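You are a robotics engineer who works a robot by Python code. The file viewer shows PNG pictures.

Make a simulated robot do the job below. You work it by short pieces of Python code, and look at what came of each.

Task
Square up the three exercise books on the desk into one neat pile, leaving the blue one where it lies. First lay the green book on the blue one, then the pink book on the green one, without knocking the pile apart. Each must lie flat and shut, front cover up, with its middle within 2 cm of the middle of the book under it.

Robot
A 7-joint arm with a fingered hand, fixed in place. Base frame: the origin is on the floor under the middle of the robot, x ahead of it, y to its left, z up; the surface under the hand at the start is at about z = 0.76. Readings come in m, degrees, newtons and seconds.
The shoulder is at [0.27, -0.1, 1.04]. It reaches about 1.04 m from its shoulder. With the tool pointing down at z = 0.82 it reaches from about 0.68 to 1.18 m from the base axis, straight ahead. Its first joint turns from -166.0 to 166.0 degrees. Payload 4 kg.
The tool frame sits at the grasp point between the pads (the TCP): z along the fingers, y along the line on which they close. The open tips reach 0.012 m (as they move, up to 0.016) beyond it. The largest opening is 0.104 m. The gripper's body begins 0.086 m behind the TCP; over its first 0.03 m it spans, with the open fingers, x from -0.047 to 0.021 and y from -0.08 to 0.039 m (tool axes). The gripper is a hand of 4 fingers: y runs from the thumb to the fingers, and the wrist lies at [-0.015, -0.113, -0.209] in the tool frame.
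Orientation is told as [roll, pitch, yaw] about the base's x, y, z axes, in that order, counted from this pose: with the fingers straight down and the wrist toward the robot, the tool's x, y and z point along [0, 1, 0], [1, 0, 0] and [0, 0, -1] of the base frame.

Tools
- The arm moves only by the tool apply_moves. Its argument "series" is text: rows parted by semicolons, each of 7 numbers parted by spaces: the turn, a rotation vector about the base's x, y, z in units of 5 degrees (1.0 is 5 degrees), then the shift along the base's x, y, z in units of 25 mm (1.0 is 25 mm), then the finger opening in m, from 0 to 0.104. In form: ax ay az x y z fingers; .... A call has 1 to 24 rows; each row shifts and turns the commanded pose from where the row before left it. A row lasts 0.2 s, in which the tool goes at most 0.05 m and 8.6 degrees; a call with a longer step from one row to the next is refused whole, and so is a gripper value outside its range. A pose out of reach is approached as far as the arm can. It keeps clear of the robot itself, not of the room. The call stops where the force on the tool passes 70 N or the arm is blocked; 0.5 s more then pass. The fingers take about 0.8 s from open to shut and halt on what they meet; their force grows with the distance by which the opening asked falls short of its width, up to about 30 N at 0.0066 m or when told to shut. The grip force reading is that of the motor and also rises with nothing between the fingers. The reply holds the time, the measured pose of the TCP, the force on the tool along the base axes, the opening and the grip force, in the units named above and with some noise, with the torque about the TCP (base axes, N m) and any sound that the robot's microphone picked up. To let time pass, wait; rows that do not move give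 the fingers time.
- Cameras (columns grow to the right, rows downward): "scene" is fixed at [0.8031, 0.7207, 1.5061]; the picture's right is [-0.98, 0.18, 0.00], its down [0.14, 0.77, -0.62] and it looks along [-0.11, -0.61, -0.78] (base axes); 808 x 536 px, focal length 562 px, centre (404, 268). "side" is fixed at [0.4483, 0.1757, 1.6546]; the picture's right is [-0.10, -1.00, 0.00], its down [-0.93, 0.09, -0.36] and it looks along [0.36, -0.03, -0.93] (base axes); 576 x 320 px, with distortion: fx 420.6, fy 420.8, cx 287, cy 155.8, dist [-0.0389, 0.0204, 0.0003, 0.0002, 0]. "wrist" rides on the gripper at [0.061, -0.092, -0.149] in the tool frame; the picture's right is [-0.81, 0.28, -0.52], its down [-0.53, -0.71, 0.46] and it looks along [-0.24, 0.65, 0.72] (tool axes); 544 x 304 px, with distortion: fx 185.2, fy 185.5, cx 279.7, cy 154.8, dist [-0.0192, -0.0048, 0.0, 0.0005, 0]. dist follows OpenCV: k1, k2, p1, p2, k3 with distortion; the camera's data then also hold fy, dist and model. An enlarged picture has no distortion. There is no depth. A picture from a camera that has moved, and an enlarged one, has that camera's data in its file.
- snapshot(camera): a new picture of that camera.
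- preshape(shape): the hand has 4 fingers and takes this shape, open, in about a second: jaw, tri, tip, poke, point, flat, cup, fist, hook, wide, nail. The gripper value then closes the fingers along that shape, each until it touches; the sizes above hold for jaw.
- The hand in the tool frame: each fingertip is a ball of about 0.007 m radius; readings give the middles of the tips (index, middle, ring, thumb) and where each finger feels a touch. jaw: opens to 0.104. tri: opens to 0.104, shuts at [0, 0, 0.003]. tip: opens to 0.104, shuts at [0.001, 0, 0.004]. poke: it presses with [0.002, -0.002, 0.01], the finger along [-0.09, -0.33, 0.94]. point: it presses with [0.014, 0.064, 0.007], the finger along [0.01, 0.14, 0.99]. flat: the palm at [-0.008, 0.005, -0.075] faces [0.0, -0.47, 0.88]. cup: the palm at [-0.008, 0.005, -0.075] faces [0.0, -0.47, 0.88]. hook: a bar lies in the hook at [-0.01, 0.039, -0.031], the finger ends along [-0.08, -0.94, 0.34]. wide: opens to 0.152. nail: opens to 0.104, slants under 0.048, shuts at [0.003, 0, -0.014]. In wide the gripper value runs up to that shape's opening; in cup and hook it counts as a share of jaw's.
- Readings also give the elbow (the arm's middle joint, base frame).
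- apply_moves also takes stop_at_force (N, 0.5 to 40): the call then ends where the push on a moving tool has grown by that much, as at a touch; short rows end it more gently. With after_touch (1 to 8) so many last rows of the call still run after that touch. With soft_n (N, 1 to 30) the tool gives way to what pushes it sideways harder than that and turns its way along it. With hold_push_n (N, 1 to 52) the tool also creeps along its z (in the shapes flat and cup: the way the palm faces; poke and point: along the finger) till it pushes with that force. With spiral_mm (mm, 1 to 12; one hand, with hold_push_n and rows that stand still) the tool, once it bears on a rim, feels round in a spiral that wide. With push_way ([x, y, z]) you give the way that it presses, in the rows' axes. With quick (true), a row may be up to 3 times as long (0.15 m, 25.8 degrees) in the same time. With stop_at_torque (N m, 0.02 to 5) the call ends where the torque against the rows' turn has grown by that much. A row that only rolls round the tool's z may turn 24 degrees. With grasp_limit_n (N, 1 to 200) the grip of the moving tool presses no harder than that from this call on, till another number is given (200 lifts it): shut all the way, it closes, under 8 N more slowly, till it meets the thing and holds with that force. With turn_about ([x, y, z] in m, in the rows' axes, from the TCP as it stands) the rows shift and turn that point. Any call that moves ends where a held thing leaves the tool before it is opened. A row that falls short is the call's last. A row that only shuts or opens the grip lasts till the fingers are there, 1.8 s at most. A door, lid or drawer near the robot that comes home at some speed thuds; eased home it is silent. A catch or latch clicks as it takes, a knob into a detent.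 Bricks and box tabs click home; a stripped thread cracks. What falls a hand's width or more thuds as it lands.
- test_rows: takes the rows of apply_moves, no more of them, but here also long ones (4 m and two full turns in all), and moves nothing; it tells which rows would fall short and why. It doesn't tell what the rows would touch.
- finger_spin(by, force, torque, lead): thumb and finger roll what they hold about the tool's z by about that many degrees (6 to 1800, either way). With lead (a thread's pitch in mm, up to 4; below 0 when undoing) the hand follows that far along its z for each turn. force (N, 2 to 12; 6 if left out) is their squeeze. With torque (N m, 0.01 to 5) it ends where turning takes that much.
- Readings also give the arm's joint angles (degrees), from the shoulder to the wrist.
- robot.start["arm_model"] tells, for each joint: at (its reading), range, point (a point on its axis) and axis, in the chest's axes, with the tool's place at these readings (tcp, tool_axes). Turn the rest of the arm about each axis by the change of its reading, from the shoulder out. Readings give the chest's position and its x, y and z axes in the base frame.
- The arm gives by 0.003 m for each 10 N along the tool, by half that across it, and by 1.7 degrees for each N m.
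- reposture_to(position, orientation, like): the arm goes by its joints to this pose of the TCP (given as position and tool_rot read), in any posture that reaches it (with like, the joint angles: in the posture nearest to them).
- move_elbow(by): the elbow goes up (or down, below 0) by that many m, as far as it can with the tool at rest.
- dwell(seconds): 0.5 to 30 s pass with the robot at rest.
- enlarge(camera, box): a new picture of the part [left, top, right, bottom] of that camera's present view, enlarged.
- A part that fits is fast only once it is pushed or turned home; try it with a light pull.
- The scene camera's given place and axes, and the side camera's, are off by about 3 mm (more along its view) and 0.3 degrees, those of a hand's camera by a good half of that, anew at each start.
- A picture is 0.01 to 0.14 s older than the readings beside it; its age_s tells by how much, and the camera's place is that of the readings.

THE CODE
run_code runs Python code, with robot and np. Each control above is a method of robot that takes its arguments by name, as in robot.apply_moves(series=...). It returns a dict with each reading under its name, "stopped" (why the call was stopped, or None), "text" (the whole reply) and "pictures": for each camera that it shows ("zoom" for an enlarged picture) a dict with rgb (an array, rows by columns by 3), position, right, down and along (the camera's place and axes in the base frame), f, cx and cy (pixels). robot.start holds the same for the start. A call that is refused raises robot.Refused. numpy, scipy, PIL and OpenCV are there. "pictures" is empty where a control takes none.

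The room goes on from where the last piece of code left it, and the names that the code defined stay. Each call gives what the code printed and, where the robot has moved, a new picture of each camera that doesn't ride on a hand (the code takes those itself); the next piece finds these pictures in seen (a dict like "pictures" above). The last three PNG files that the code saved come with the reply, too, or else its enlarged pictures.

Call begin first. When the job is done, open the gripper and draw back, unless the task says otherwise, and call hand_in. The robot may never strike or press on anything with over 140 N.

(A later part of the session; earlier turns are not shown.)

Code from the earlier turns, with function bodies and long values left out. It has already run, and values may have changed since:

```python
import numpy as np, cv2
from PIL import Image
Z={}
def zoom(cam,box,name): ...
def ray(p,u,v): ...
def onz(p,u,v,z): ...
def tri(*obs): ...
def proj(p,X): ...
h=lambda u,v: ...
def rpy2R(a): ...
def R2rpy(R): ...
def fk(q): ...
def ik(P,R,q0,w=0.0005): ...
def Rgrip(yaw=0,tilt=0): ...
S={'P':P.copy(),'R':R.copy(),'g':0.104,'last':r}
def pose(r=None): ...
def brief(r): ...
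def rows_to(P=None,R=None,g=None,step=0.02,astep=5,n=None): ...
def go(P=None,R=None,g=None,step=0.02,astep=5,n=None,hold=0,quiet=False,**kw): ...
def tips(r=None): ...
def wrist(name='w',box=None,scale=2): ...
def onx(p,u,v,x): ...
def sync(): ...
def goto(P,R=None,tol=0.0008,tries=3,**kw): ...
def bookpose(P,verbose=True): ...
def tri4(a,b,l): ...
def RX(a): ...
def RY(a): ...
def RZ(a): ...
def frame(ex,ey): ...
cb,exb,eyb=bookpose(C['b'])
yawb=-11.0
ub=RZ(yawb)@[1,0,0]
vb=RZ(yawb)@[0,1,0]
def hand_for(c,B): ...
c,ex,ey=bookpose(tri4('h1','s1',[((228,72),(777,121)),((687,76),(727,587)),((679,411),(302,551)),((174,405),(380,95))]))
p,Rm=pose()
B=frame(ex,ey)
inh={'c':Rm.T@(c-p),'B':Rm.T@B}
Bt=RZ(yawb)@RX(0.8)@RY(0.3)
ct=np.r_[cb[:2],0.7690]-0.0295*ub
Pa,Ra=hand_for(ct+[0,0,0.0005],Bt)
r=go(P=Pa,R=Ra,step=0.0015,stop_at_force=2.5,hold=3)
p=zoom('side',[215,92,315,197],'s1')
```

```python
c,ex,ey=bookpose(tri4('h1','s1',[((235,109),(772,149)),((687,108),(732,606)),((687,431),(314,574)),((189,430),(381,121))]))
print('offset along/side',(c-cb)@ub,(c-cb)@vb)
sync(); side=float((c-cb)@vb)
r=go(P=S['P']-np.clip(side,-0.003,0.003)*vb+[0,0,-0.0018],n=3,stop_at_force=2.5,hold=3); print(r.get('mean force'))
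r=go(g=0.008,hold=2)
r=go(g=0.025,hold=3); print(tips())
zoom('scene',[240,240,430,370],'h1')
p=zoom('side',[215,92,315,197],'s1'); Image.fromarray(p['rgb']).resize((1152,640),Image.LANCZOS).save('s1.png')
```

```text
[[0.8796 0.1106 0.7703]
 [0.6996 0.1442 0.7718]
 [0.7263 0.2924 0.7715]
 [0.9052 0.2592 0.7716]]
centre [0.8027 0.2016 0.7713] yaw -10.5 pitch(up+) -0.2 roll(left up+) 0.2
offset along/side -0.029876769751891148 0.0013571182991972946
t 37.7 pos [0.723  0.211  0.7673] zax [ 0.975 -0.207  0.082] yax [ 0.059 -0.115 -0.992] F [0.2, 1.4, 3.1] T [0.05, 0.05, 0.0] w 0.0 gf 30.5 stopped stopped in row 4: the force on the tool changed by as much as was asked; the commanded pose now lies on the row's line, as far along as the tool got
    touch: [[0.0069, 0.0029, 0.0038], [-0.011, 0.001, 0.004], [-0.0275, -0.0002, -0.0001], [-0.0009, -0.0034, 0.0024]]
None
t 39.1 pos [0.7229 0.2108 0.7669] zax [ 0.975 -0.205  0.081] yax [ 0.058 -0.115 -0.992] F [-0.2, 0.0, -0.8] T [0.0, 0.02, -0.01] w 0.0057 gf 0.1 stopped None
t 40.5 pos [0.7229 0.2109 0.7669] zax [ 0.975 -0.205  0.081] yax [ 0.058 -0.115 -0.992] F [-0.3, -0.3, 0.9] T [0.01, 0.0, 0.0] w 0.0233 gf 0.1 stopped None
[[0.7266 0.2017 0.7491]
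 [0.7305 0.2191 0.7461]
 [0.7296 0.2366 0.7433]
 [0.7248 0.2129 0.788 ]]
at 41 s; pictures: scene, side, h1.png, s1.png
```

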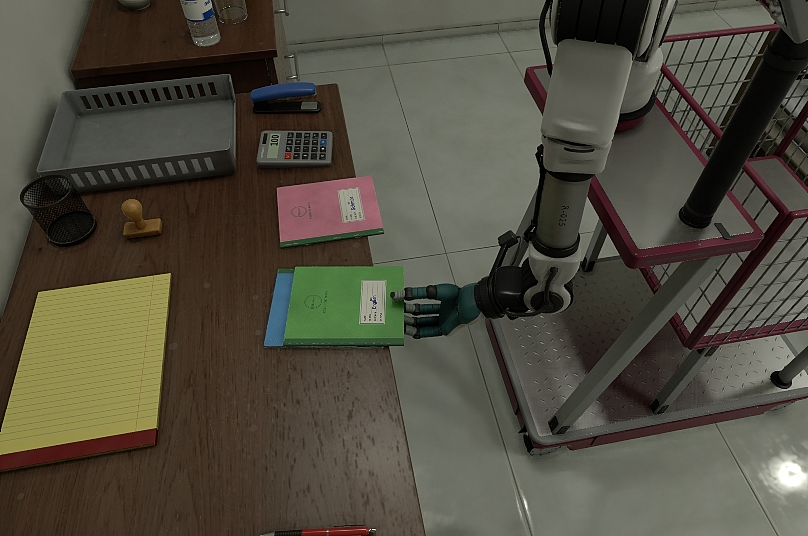

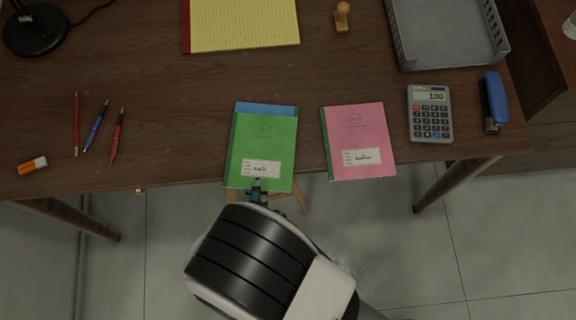

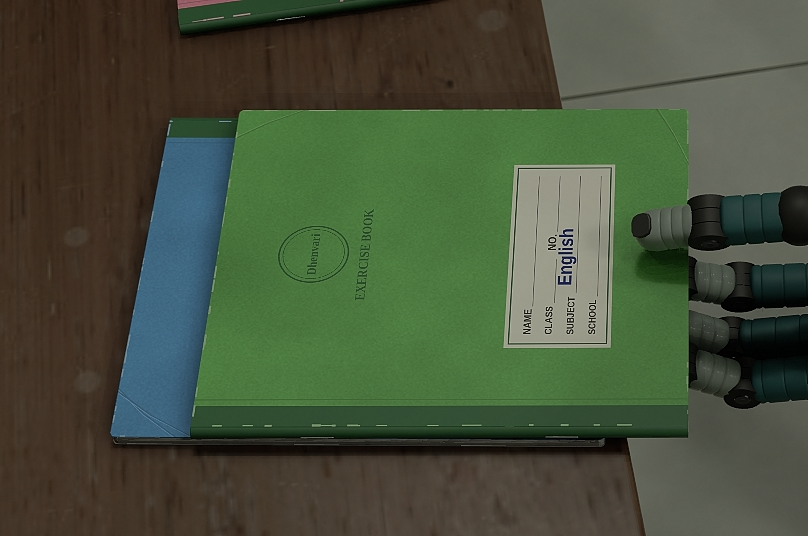

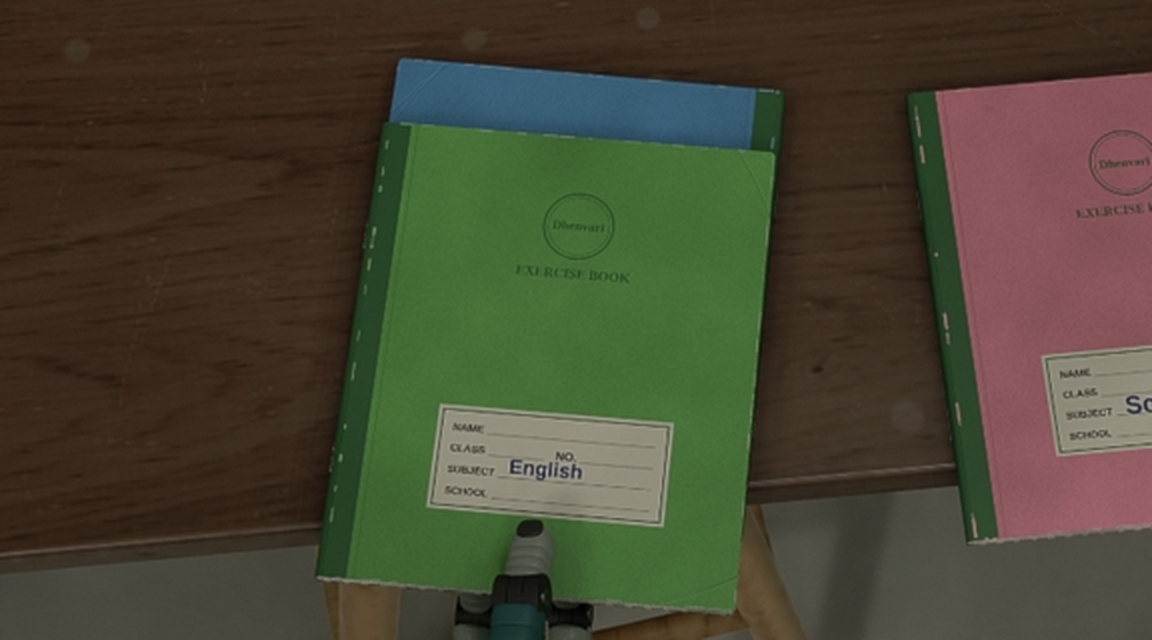

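```python
sync(); go(P=S['P']-0.04*ub,step=0.006,hold=1)
Rp=Rgrip(yawb)
def tipmid(): return np.array(S['last']['fingertips'])[:2].mean(0)
tl=tipmid(); print(tl)
def push_pose(along,side,z): return np.r_[cb[:2],z]+along*ub+side*vb-Rp@tl
goto(push_pose(-0.091-0.031-0.018,0.0,0.7685),Rp,step=0.006,astep=2,hold=1)
T=tips(); print(T, (T-cb)@ub,(T-cb)@vb)
wrist('w2',box=[200,130,330,240])
zoom('scene',[340,260,460,350],'h1');
```

```text
t 42.3 pos [0.684  0.2172 0.765 ] zax [ 0.975 -0.208  0.082] yax [ 0.058 -0.117 -0.991] F [0.3, 0.0, 0.2] T [-0.01, 0.02, 0.04] w 0.0233 gf 0.1 stopped None
[-0.0027  0.0195  0.0041]
t 44.9 pos [0.6894 0.2191 0.7877] zax [ 0.982 -0.191 -0.003] yax [-0.003  0.    -1.   ] F [0.0, 0.1, 0.2] T [-0.01, 0.01, 0.02] w 0.0233 gf 0.1 stopped None
[[0.6921 0.212  0.7688]
 [0.6956 0.2298 0.7676]
 [0.6942 0.2475 0.7669]
 [0.6926 0.2187 0.8087]] [-0.1404 -0.1404 -0.1451 -0.1413] [-0.0095  0.0086  0.0257 -0.0029]
at 45 s; pictures: scene, side, w2.png, h1.png
```

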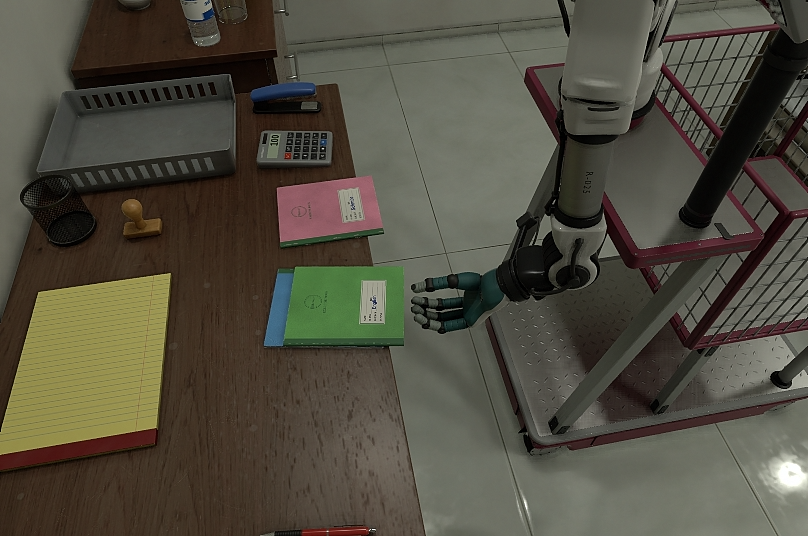

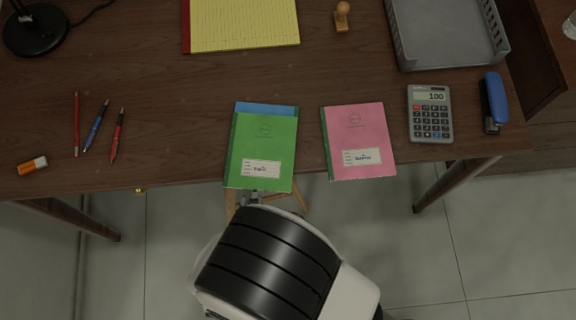

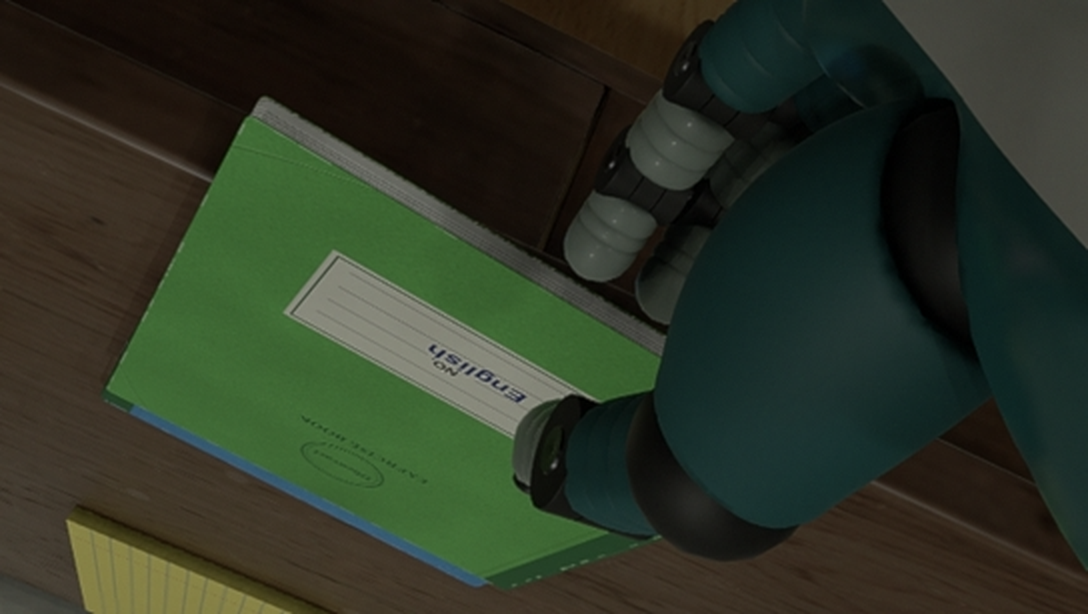

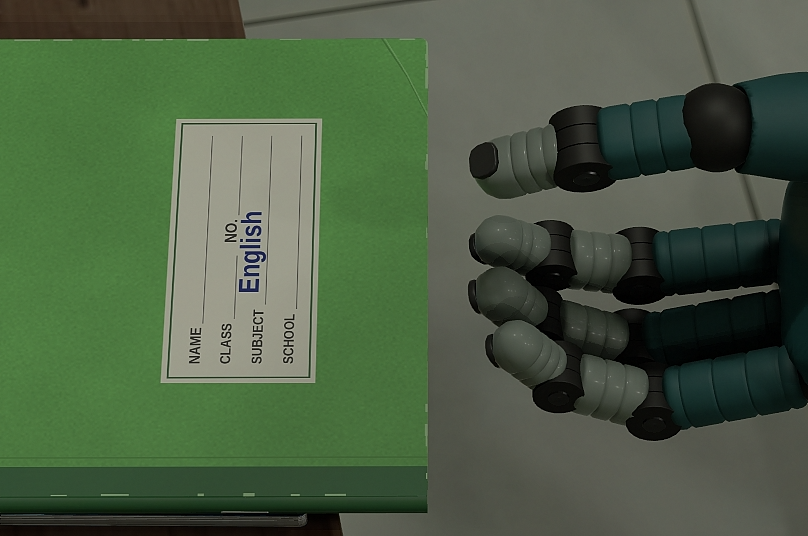

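```python
sync(); r=go(P=push_pose(-0.091-0.007-0.014,0.0,0.7688),R=Rp,step=0.002,stop_at_force=4,hold=1)
T=tips(); print(T, (T-cb)@ub,(T-cb)@vb)
wrist('w2',box=[200,130,330,240])
zoom('scene',[240,240,430,370],'h1')
p=zoom('side',[215,92,315,197],'s1'); Image.fromarray(p['rgb']).resize((1152,640),Image.LANCZOS).save('s1.png')
```

```text
t 48.3 pos [0.7169 0.2155 0.7892] zax [ 0.982 -0.189  0.005] yax [ 0.005 -0.002 -1.   ] F [-1.1, -0.2, 0.9] T [0.02, 0.03, 0.02] w 0.0244 gf 0.0 stopped None
[[0.7191 0.2089 0.7695]
 [0.7232 0.2262 0.7691]
 [0.7219 0.2439 0.7684]
 [0.7199 0.2151 0.8102]] [-0.1133 -0.1126 -0.1173 -0.1138] [-0.0074  0.0103  0.0274 -0.0011]
at 48 s; pictures: scene, side, w2.png, h1.png, s1.png
```

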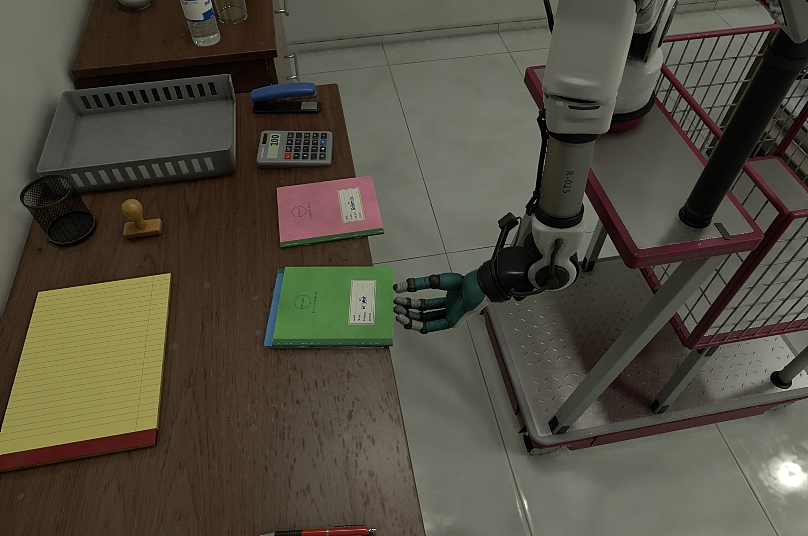

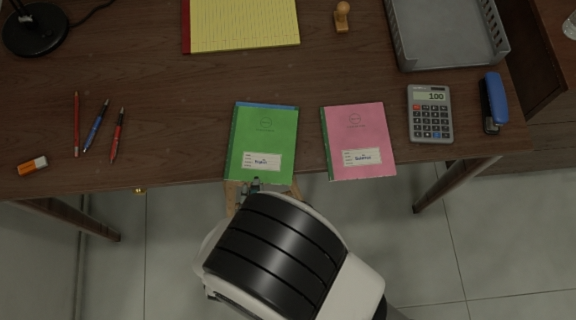

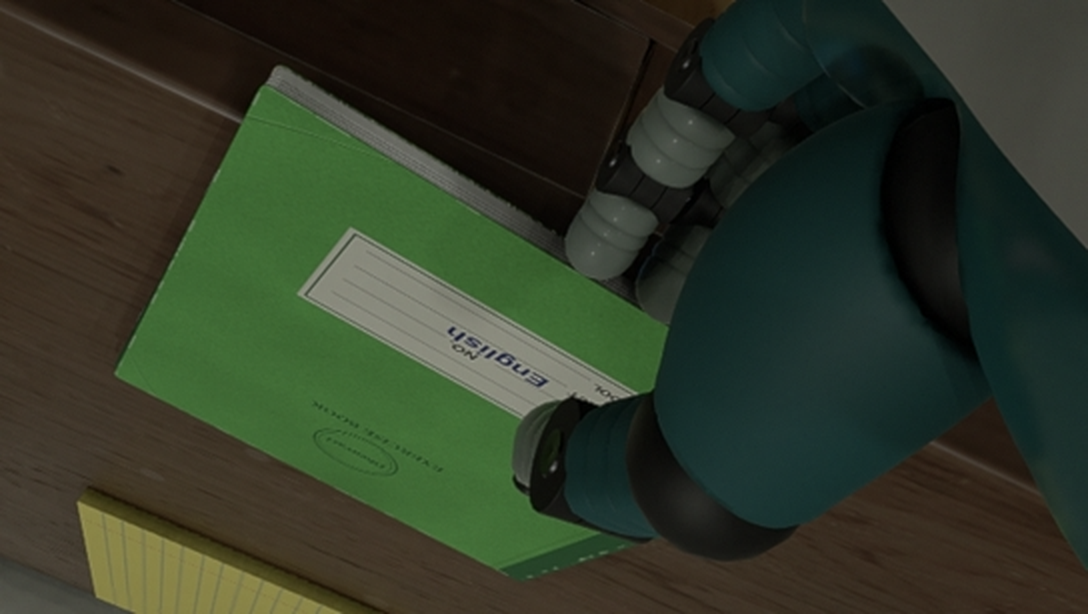

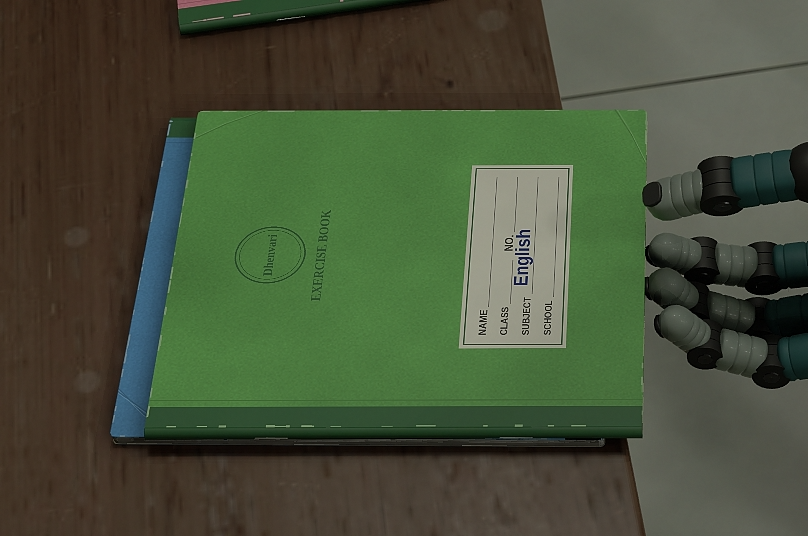

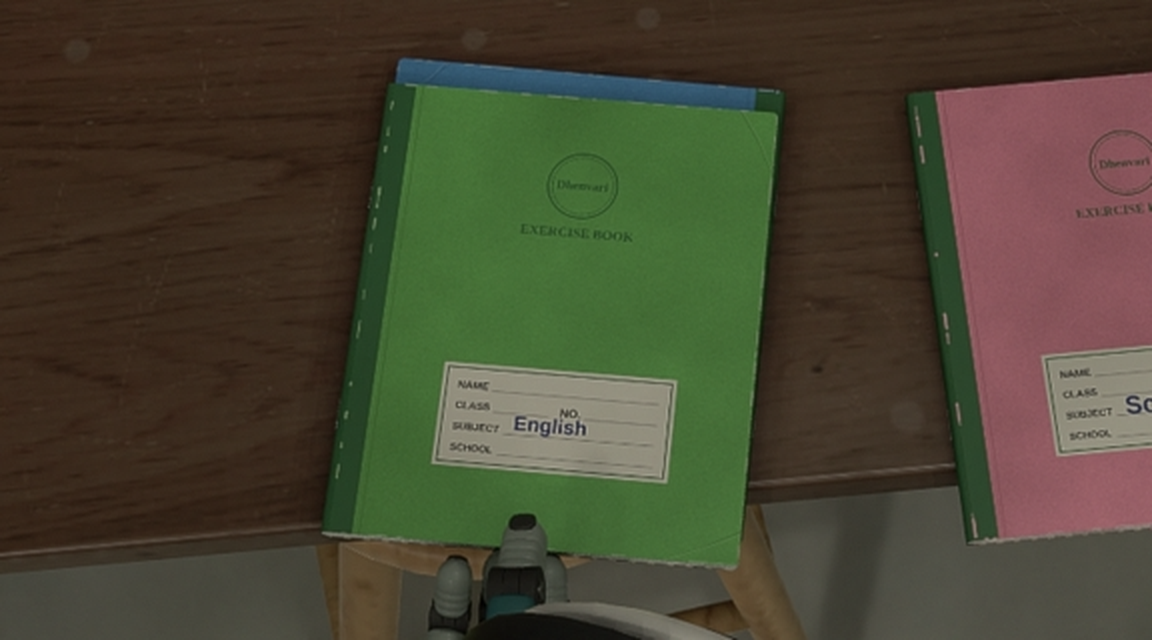

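```python
c,ex,ey=bookpose(tri4('h1','s1',[((197,110),(778,113)),((646,109),(738,563)),((642,429),(323,532)),((145,429),(388,84))]))
al=float((c-cb)@ub); print('offset along/side',al,(c-cb)@vb)
sync(); r=go(P=S['P']+(-al-0.0007)*ub+[0,0,-0.0003],R=Rp,step=0.0015,stop_at_force=3,hold=1)
T=tips(); print(T, (T-cb)@ub,(T-cb)@vb)
sync(); go(P=S['P']-0.02*ub,step=0.005,hold=1)
wrist('w2',box=[180,110,330,240])
zoom('scene',[240,240,430,370],'h1')
p=zoom('side',[215,92,315,197],'s1'); Image.fromarray(p['rgb']).resize((1152,640),Image.LANCZOS).save('s1.png')
```

```text
[[0.8953 0.1067 0.7685]
 [0.7158 0.1404 0.7702]
 [0.7422 0.2885 0.7711]
 [0.921  0.2557 0.7714]]
centre [0.8186 0.1978 0.7703] yaw -10.5 pitch(up+) -0.2 roll(left up+) 0.7
offset along/side -0.013558826217139117 0.0006703410586539242
t 50.5 pos [0.7311 0.2116 0.7899] zax [ 0.982 -0.189  0.005] yax [ 0.005 -0.002 -1.   ] F [0.1, 0.0, -0.3] T [0.0, 0.0, -0.02] w 0.0244 gf 0.0 stopped None
    touch: [[0.0106, 0.021, 0.012], -, -, -]
[[0.7333 0.205  0.7702]
 [0.7374 0.2223 0.7698]
 [0.7361 0.24   0.7691]
 [0.7341 0.2112 0.8109]] [-0.0986 -0.0979 -0.1026 -0.0991] [-0.0085  0.0092  0.0263 -0.0023]
t 51.8 pos [0.712  0.2158 0.7886] zax [ 0.982 -0.191  0.005] yax [ 0.005 -0.002 -1.   ] F [0.1, 0.2, -0.2] T [0.01, 0.04, 0.0] w 0.0244 gf 0.1 stopped None
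at 52 s; pictures: scene, side, w2.png, h1.png, s1.png
```

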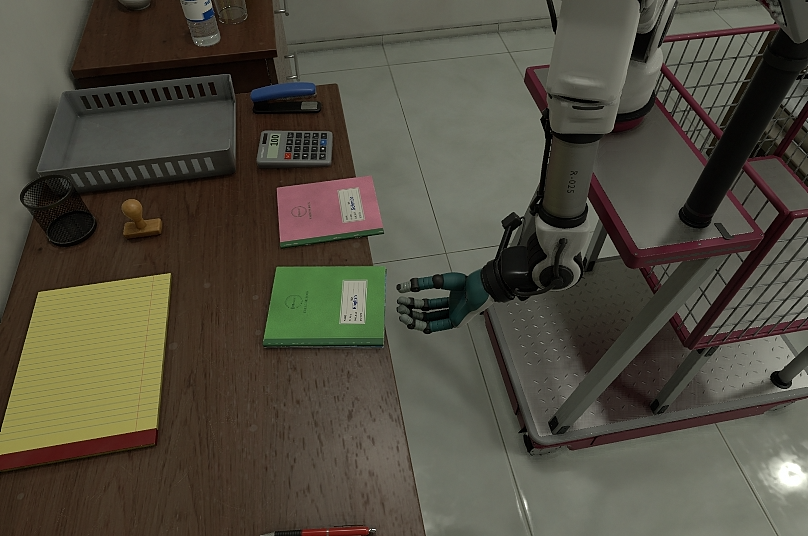

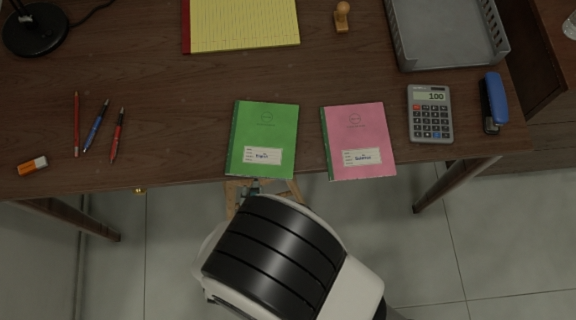

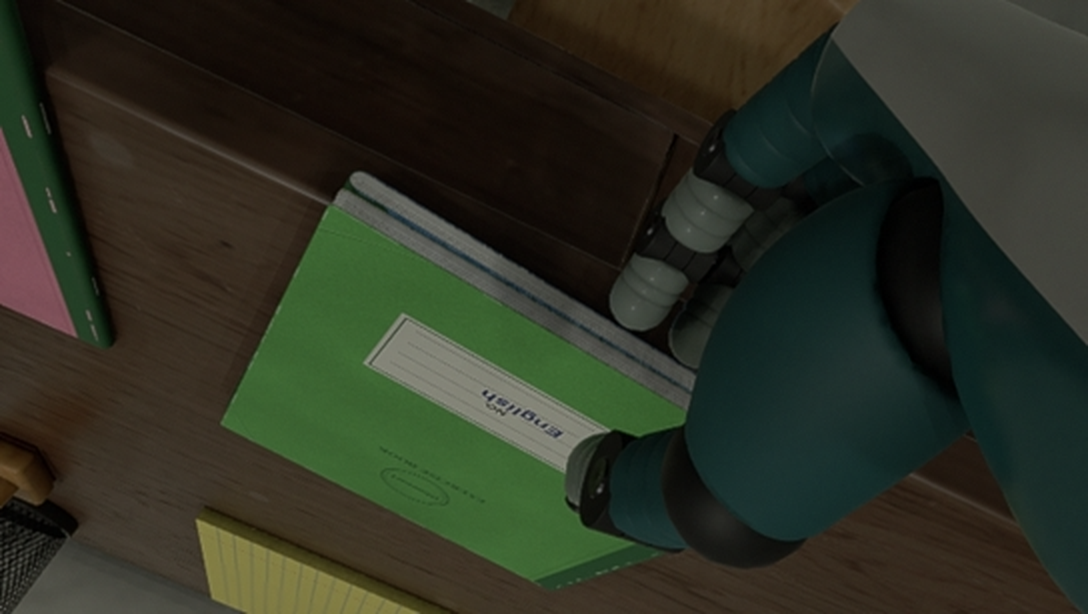

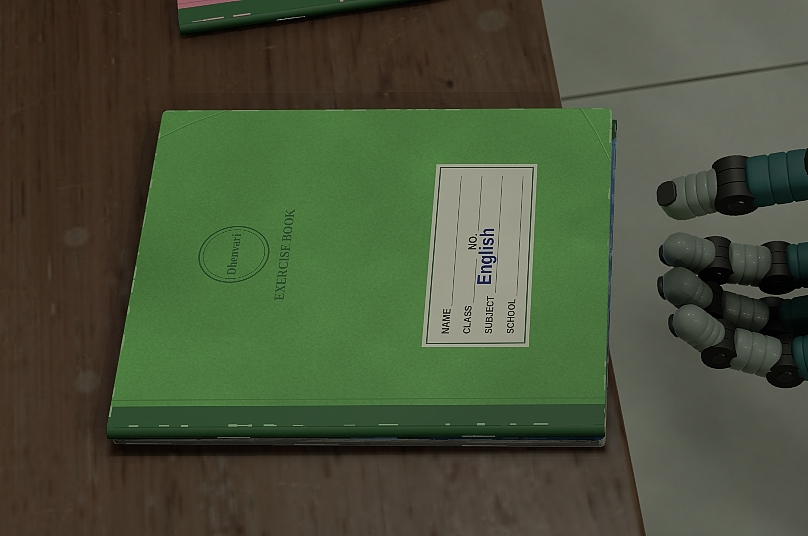

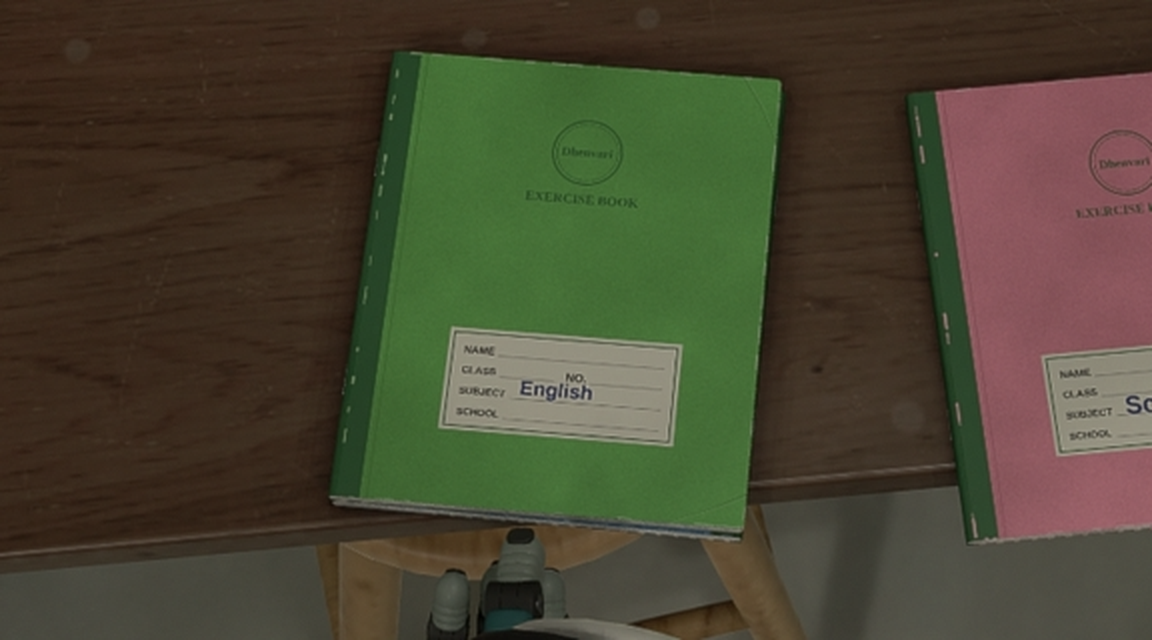

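```python
c,ex,ey=bookpose(tri4('h1','s1',[((162,110),(781,79)),((611,108),(744,528)),((605,429),(330,495)),((107,429),(394,52))]))
print('offset along/side',(c-cb)@ub,(c-cb)@vb); cg=c.copy()
qn=np.array(S['last']['joint angles']); print(qn)
for yaw in (0,-8,-12,-16,-20):
    Rk=RZ(yaw)@RY(-4)@RX(-8)@Rgrip(0)
    out=[]
    for P in [(0.695,0.03,0.763),(0.695,-0.01,0.763),(0.727,-0.022,0.763),(0.727,-0.022,0.785),(0.727,-0.022,0.81),(0.727,0.0,0.81)]:
        q,e=ik(np.array(P),Rk,qn); out.append((q[3].round(1),round(e,3)))
    print(yaw,[(float(a),float(b)) for a,b in out],q.round(0),fk(q)[2][3].round(2))
```

```text
[[0.9095 0.1041 0.7687]
 [0.7294 0.1367 0.7692]
 [0.7558 0.2855 0.7707]
 [0.9349 0.2528 0.7708]]
centre [0.8324 0.1948 0.7698] yaw -10.3 pitch(up+) -0.1 roll(left up+) 0.7
offset along/side 0.0005712205224820063 0.0003262436619833597
[ -51.2   52.     7.2  121.8 -108.1   56.4   -9.8]
0 [(145.0, 0.0), (147.0, 0.03), (144.9, 0.0), (146.8, 0.0), (147.0, 0.067), (147.0, 0.012)] [ -73.   67.  -43.  147. -164.   55.   46.] [0.42 0.27 1.18]
-8 [(141.8, 0.0), (145.1, 0.0), (142.4, 0.0), (144.2, 0.0), (146.0, 0.0), (144.4, 0.0)] [ -35.   51.   -2.  144. -139.   67.    4.] [0.56 0.1  1.28]
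-12 [(140.0, 0.0), (143.5, 0.0), (140.8, 0.0), (142.6, 0.0), (144.4, 0.0), (142.6, 0.0)] [ -37.   50.   -2.  143. -133.   65.    3.] [0.55 0.11 1.28]
-16 [(138.1, 0.0), (141.7, 0.0), (139.1, 0.0), (140.9, 0.0), (142.6, 0.0), (140.8, 0.0)] [ -38.   50.   -2.  141. -127.   62.    2.] [0.55 0.11 1.28]
-20 [(136.1, 0.0), (139.8, 0.0), (137.3, 0.0), (139.0, 0.0), (140.7, 0.0), (138.8, 0.0)] [ -39.   50.   -2.  139. -121.   60.    0.] [0.54 0.12 1.28]
at 52 s; pictures: none, as the robot has not moved
```

```python
Rk=RZ(-12)@RY(-4)@RX(-8)@Rgrip(0)
Pg=np.array([0.7265,-0.0225,0.7625])
for f in ([[0.006,0.022,0.005],[-0.011,0.022,0.005],[-0.027,0.023,0.001],[0,-0.022,0.003]],[[0.006,0.006,0.004],[-0.011,0.006,0.004],[-0.028,0.004,0],[0,-0.008,0.003]]):
    print(Pg+np.array(f)@Rk.T)
sync(); go(P=[0.688,0.19,0.775],R=Rk,g=0.03,step=0.01,astep=2)
Ppre=np.array([0.690,-0.005,0.7625])
sync(); rows,*_=rows_to(Ppre,Rk,step=0.012); print(robot.test_rows(series='; '.join(rows))['text'])
```

```text
[[ 0.7309 -0.0326  0.7419]
 [ 0.7346 -0.0162  0.7396]
 [ 0.7342 -0.0001  0.7361]
 [ 0.7286 -0.0198  0.7844]]
[[ 0.7293 -0.03    0.7577]
 [ 0.733  -0.0136  0.7553]
 [ 0.7327  0.004   0.7547]
 [ 0.7291 -0.0219  0.7706]]
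t 53.3 pos [0.6848 0.1893 0.7743] zax [ 0.976 -0.21   0.064] yax [ 0.034 -0.144 -0.989] F [0.3, -0.5, -0.3] T [0.0, 0.0, 0.0] w 0.0285 gf 0.0 stopped None
every row is in reach
fingertips at the last pose, as now bent (base frame): [[0.696, -0.014, 0.742], [0.699, 0.003, 0.74], [0.699, 0.02, 0.736], [0.694, -0.001, 0.786]]
at 53 s; pictures: scene, side
```

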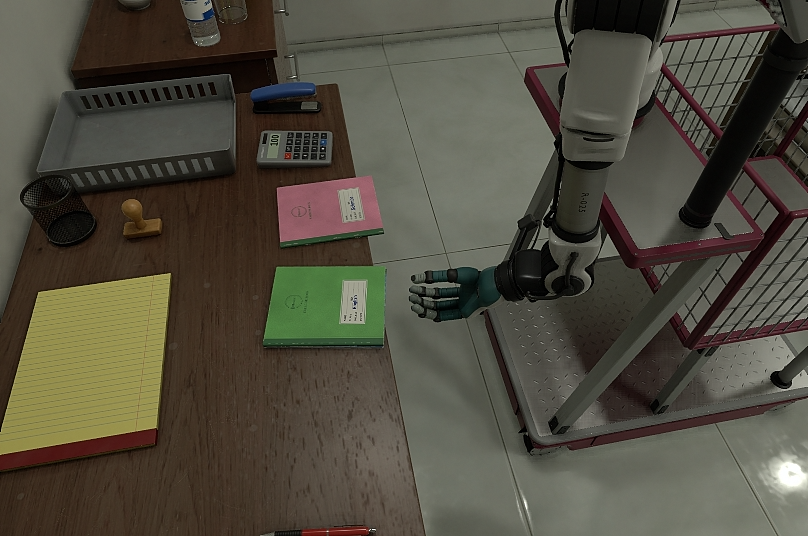

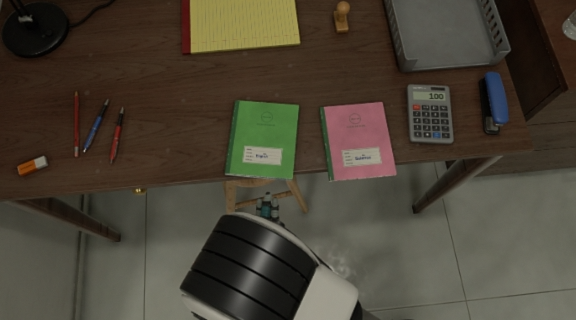

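```python
goto(Ppre,Rk,step=0.012,hold=1,tries=2); print(S['last']['joint angles'])
wrist('w2',box=[150,90,330,240])
zoom('scene',[260,160,440,280],'h1');
```

```text
t 57.6 pos [ 0.69   -0.0042  0.7631] zax [ 0.975 -0.209  0.072] yax [ 0.04  -0.153 -0.987] F [0.2, 0.3, -0.4] T [0.0, -0.01, 0.01] w 0.0285 gf 0.0 stopped None
[-41.8, 59.4, -2.8, 143.9, -132.3, 69.9, 12.8]
at 58 s; pictures: scene, side, w2.png, h1.png
```

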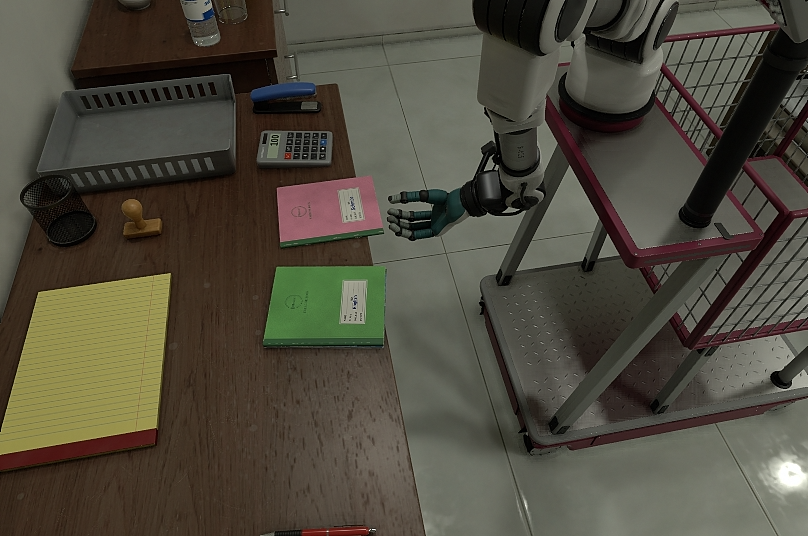

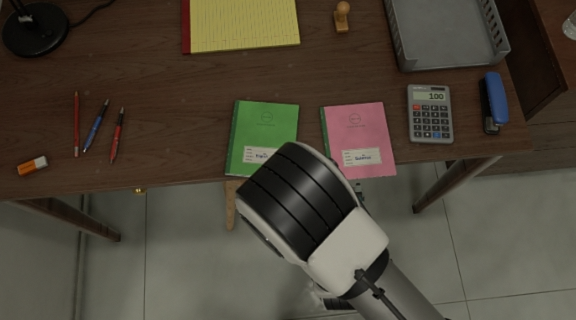

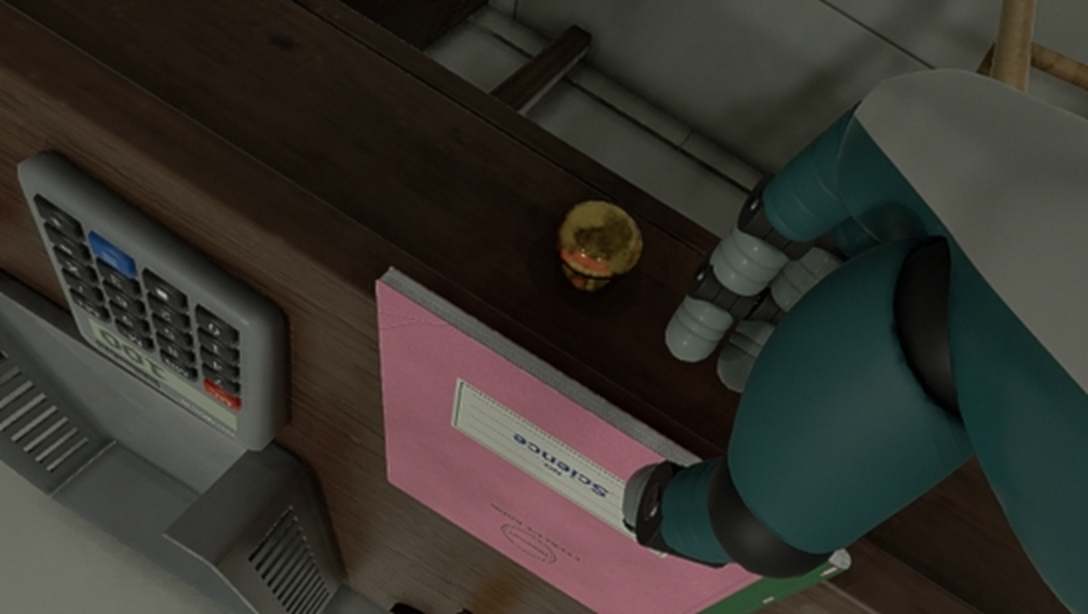

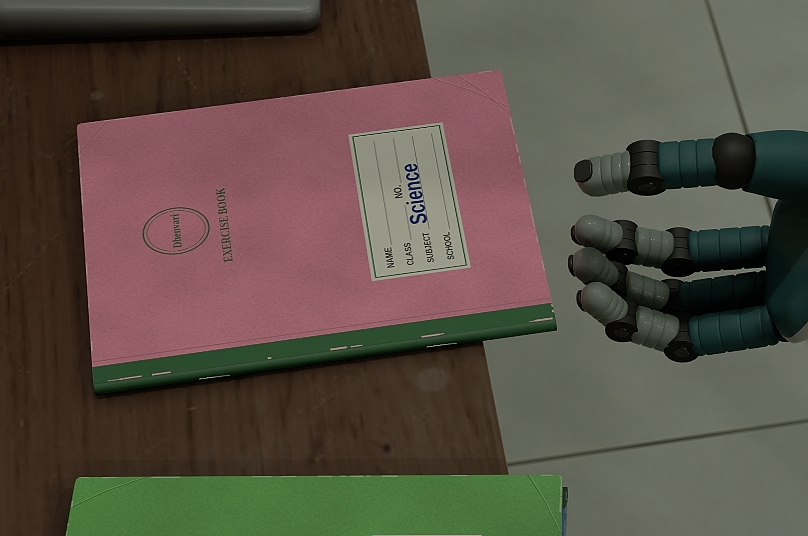

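```python
for x in (0.725,0.735,0.745): print('knob',onx(Z['w2'],*h(600,238),x),onx(Z['w2'],*h(575,275),x), 'other',onx(Z['sg'],*h(305,575),x))
X,e=tri((Z['w2'],*h(376,281)),(Z['h1'],501,69)); print(X,e)
print(onx(Z['w2'],*h(376,281),X[0]),onx(Z['w2'],*h(391,266),X[0]))
k1=Z['w2']
goto([0.706,-0.018,0.7625],Rk,g=0.022,step=0.005,hold=1,tries=2)
wrist('w2',box=[150,90,330,240]);
```

```text
knob [ 0.725  -0.0562  0.7092] [ 0.725  -0.0551  0.7264] other [0.725 0.476 0.772]
knob [ 0.735  -0.0581  0.7021] [ 0.735  -0.057   0.7201] other [0.735  0.4869 0.7401]
knob [ 0.745  -0.0601  0.6949] [ 0.745  -0.0588  0.7138] other [0.745  0.4977 0.7082]
[ 0.7179 -0.0946  0.765 ] [0.0018786686851499886, 0.0018786686851501293]
[ 0.7179 -0.0958  0.7664] [ 0.7179 -0.0959  0.7603]
t 59.6 pos [ 0.7059 -0.0182  0.7638] zax [ 0.977 -0.199  0.07 ] yax [ 0.039 -0.153 -0.987] F [-0.2, -0.1, -0.1] T [-0.04, 0.0, -0.01] w 0.0214 gf 0.0 stopped None
at 60 s; pictures: scene, side, w2.png
```

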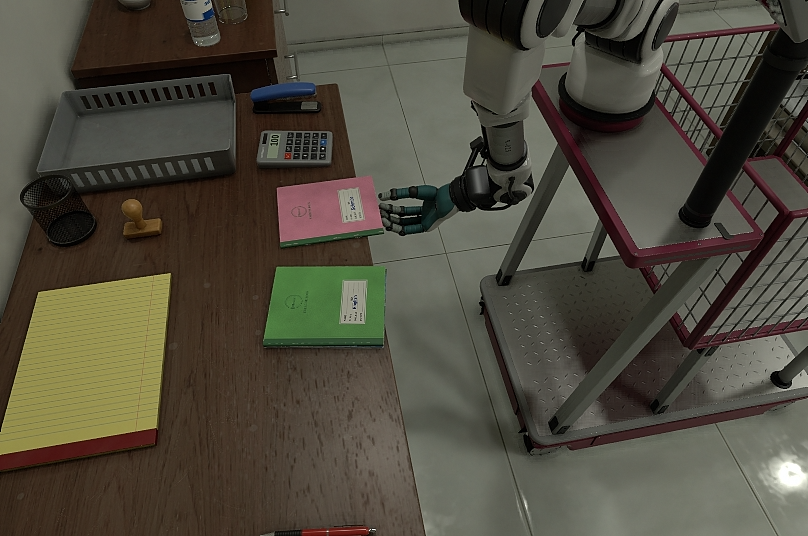

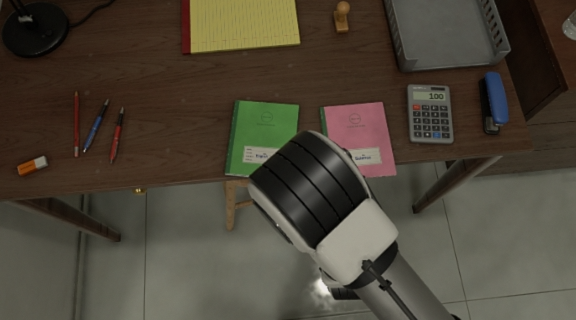

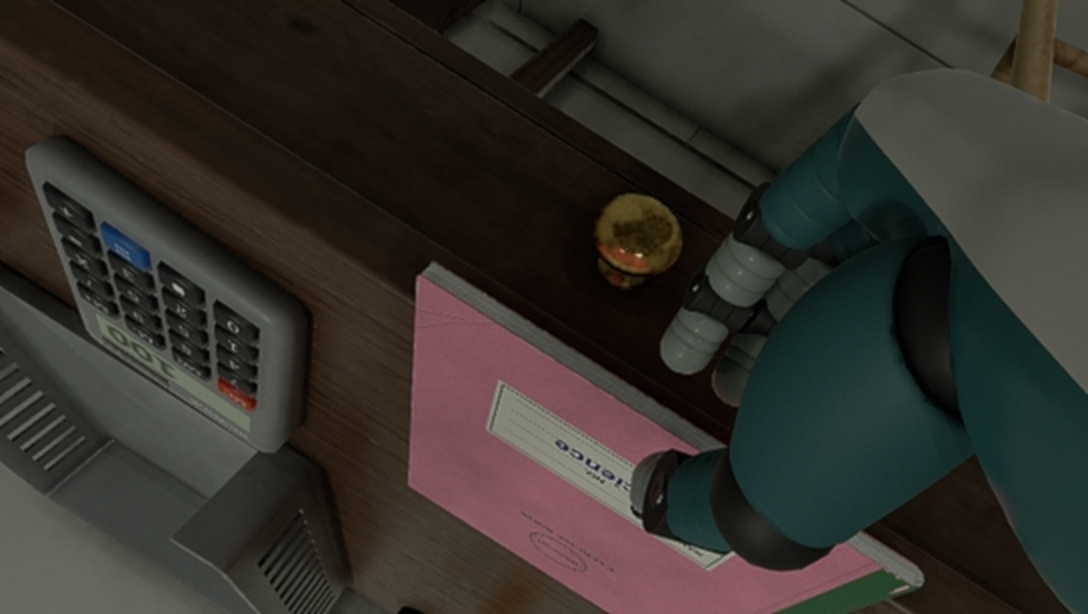

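```python
print(tri((k1,*h(600,238)),(Z['w2'],*h(640,233))))
r=goto(Pg,Rk,step=0.003,stop_at_force=3,tries=2); print(tips())
if not r['stopped']:
    r=go(g=0.013,hold=1)
    r=go(g=0.0,hold=3); print(r['fingertips'],r.get('mean force'))
wrist('w2',box=[180,110,330,240])
zoom('scene',[260,160,440,280],'h1');
```

```text
(array([ 0.7623, -0.063 ,  0.6831]), [0.0005453473486666974, 0.0005453473486666191])
t 62.0 pos [ 0.7276 -0.0223  0.7634] zax [ 0.975 -0.209  0.076] yax [ 0.045 -0.146 -0.988] F [0.5, -0.1, -0.4] T [0.01, 0.0, 0.01] w 0.0214 gf 0.1 stopped None
[[ 0.7309 -0.032   0.7473]
 [ 0.7348 -0.0151  0.7443]
 [ 0.7346  0.0015  0.7409]
 [ 0.7297 -0.0198  0.7829]]
t 63.1 pos [ 0.7269 -0.0224  0.7633] zax [ 0.975 -0.207  0.077] yax [ 0.048 -0.145 -0.988] F [-0.8, -0.9, 2.8] T [0.05, -0.01, 0.01] w 0.0126 gf 8.4 stopped None
    touch: [[0.0056, 0.0055, 0.0026], [-0.0101, 0.0034, 0.0027], -, [0.0005, -0.0023, -0.0001]]
t 64.0 pos [ 0.7265 -0.0219  0.7628] zax [ 0.975 -0.208  0.075] yax [ 0.045 -0.144 -0.988] F [0.4, -0.2, -1.1] T [0.02, 0.09, -0.01] w 0.006 gf 30.2 stopped None
    touch: [[0.0066, 0.0058, 0.0035], [-0.0103, 0.0028, 0.0032], [-0.0267, 0.001, -0.0001], [0.0015, -0.0004, 0.0013]]
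[[0.0073, 0.0101, 0.0026], [-0.0113, 0.008, 0.0027], [-0.0283, 0.0074, 0.0006], [0.0031, -0.0054, 0.0011]] [-0.47, 0.18, 1.76]
at 64 s; pictures: scene, side, w2.png, h1.png
```

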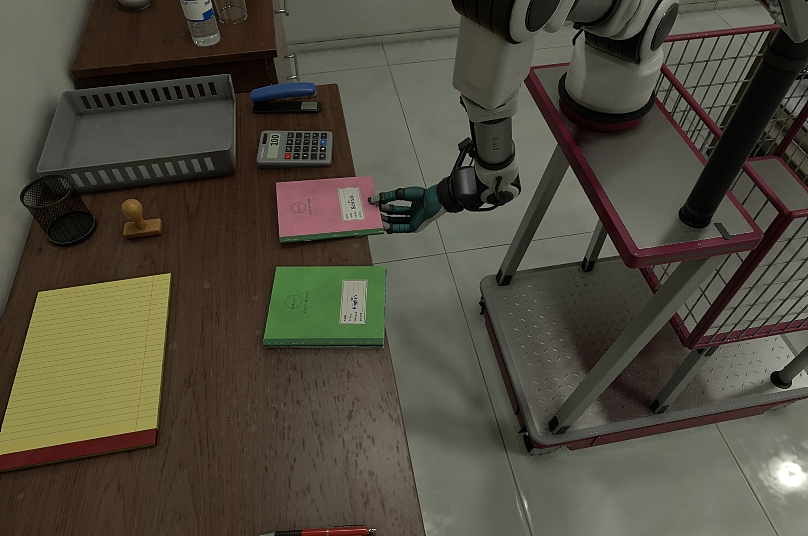

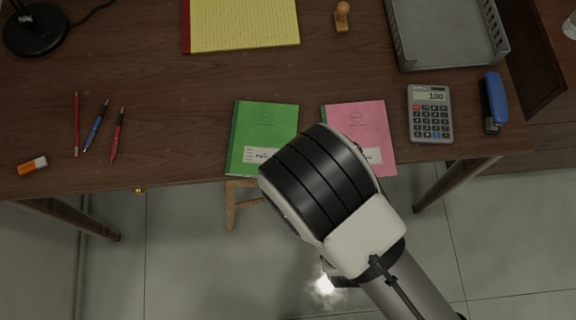

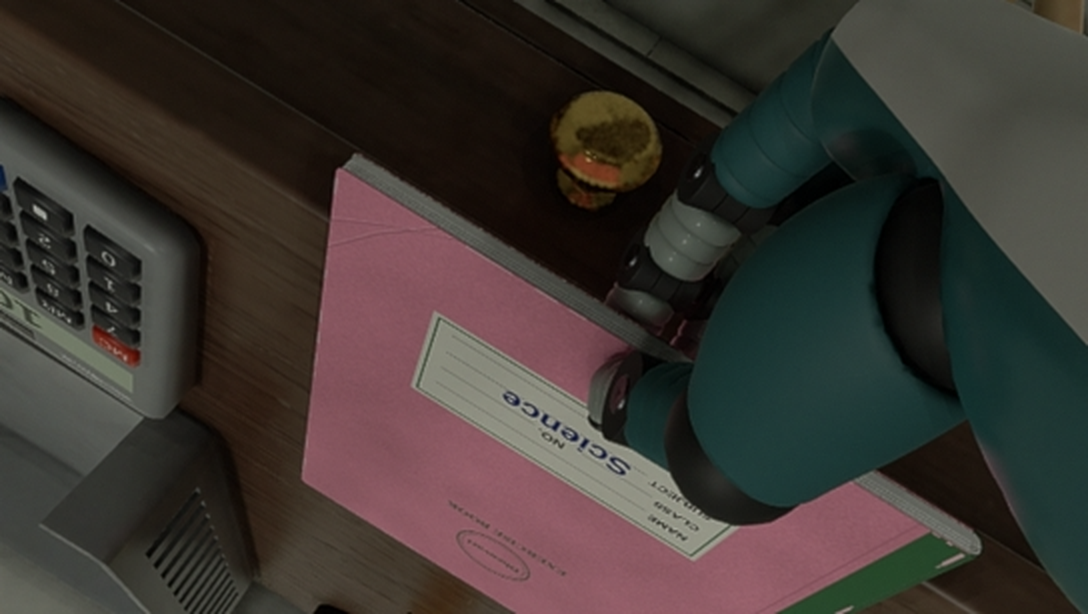

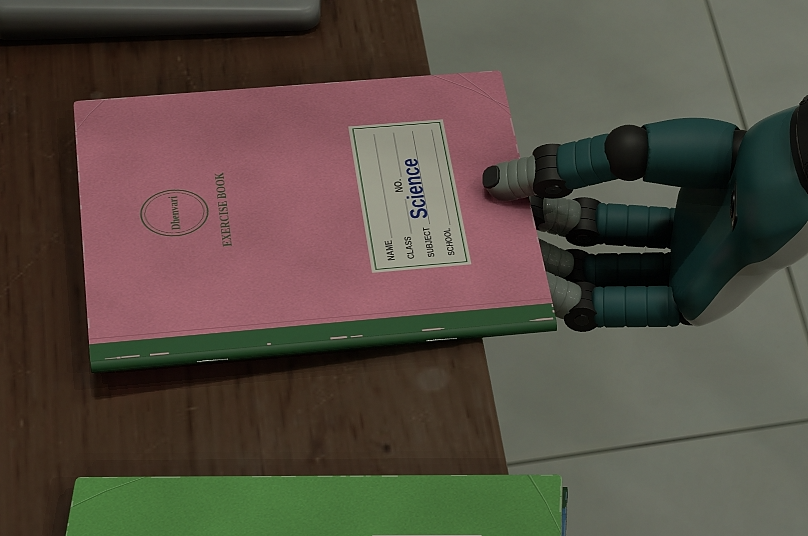

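```python
sync()
r=go(P=S['P']+[0,0.004,0.045],R=Rk,step=0.004,hold=3); print(r['fingertips'],r.get('mean force'),r['joint angles'])
wrist('w2',box=[180,110,330,240])
zoom('scene',[250,145,440,280],'h1');
```

```text
t 67.2 pos [ 0.7283 -0.0192  0.808 ] zax [ 0.976 -0.21   0.067] yax [ 0.035 -0.153 -0.988] F [0.1, -0.6, -0.7] T [0.0, 0.07, 0.0] w 0.0061 gf 29.5 stopped None
    touch: [[0.0061, 0.0061, 0.0038], [-0.0099, 0.0028, 0.0037], [-0.0258, -0.0005, -0.0002], [0.0006, -0.0014, 0.0006]]
[[0.0057, 0.01, 0.0029], [-0.0112, 0.0072, 0.0025], [-0.0275, 0.0043, -0.0005], [0.0009, -0.0049, 0.0006]] [-0.27, -0.08, -0.8] [-38.9, 50.8, -7.2, 144.1, -136.8, 63.1, 7.1]
at 67 s; pictures: scene, side, w2.png, h1.png
```

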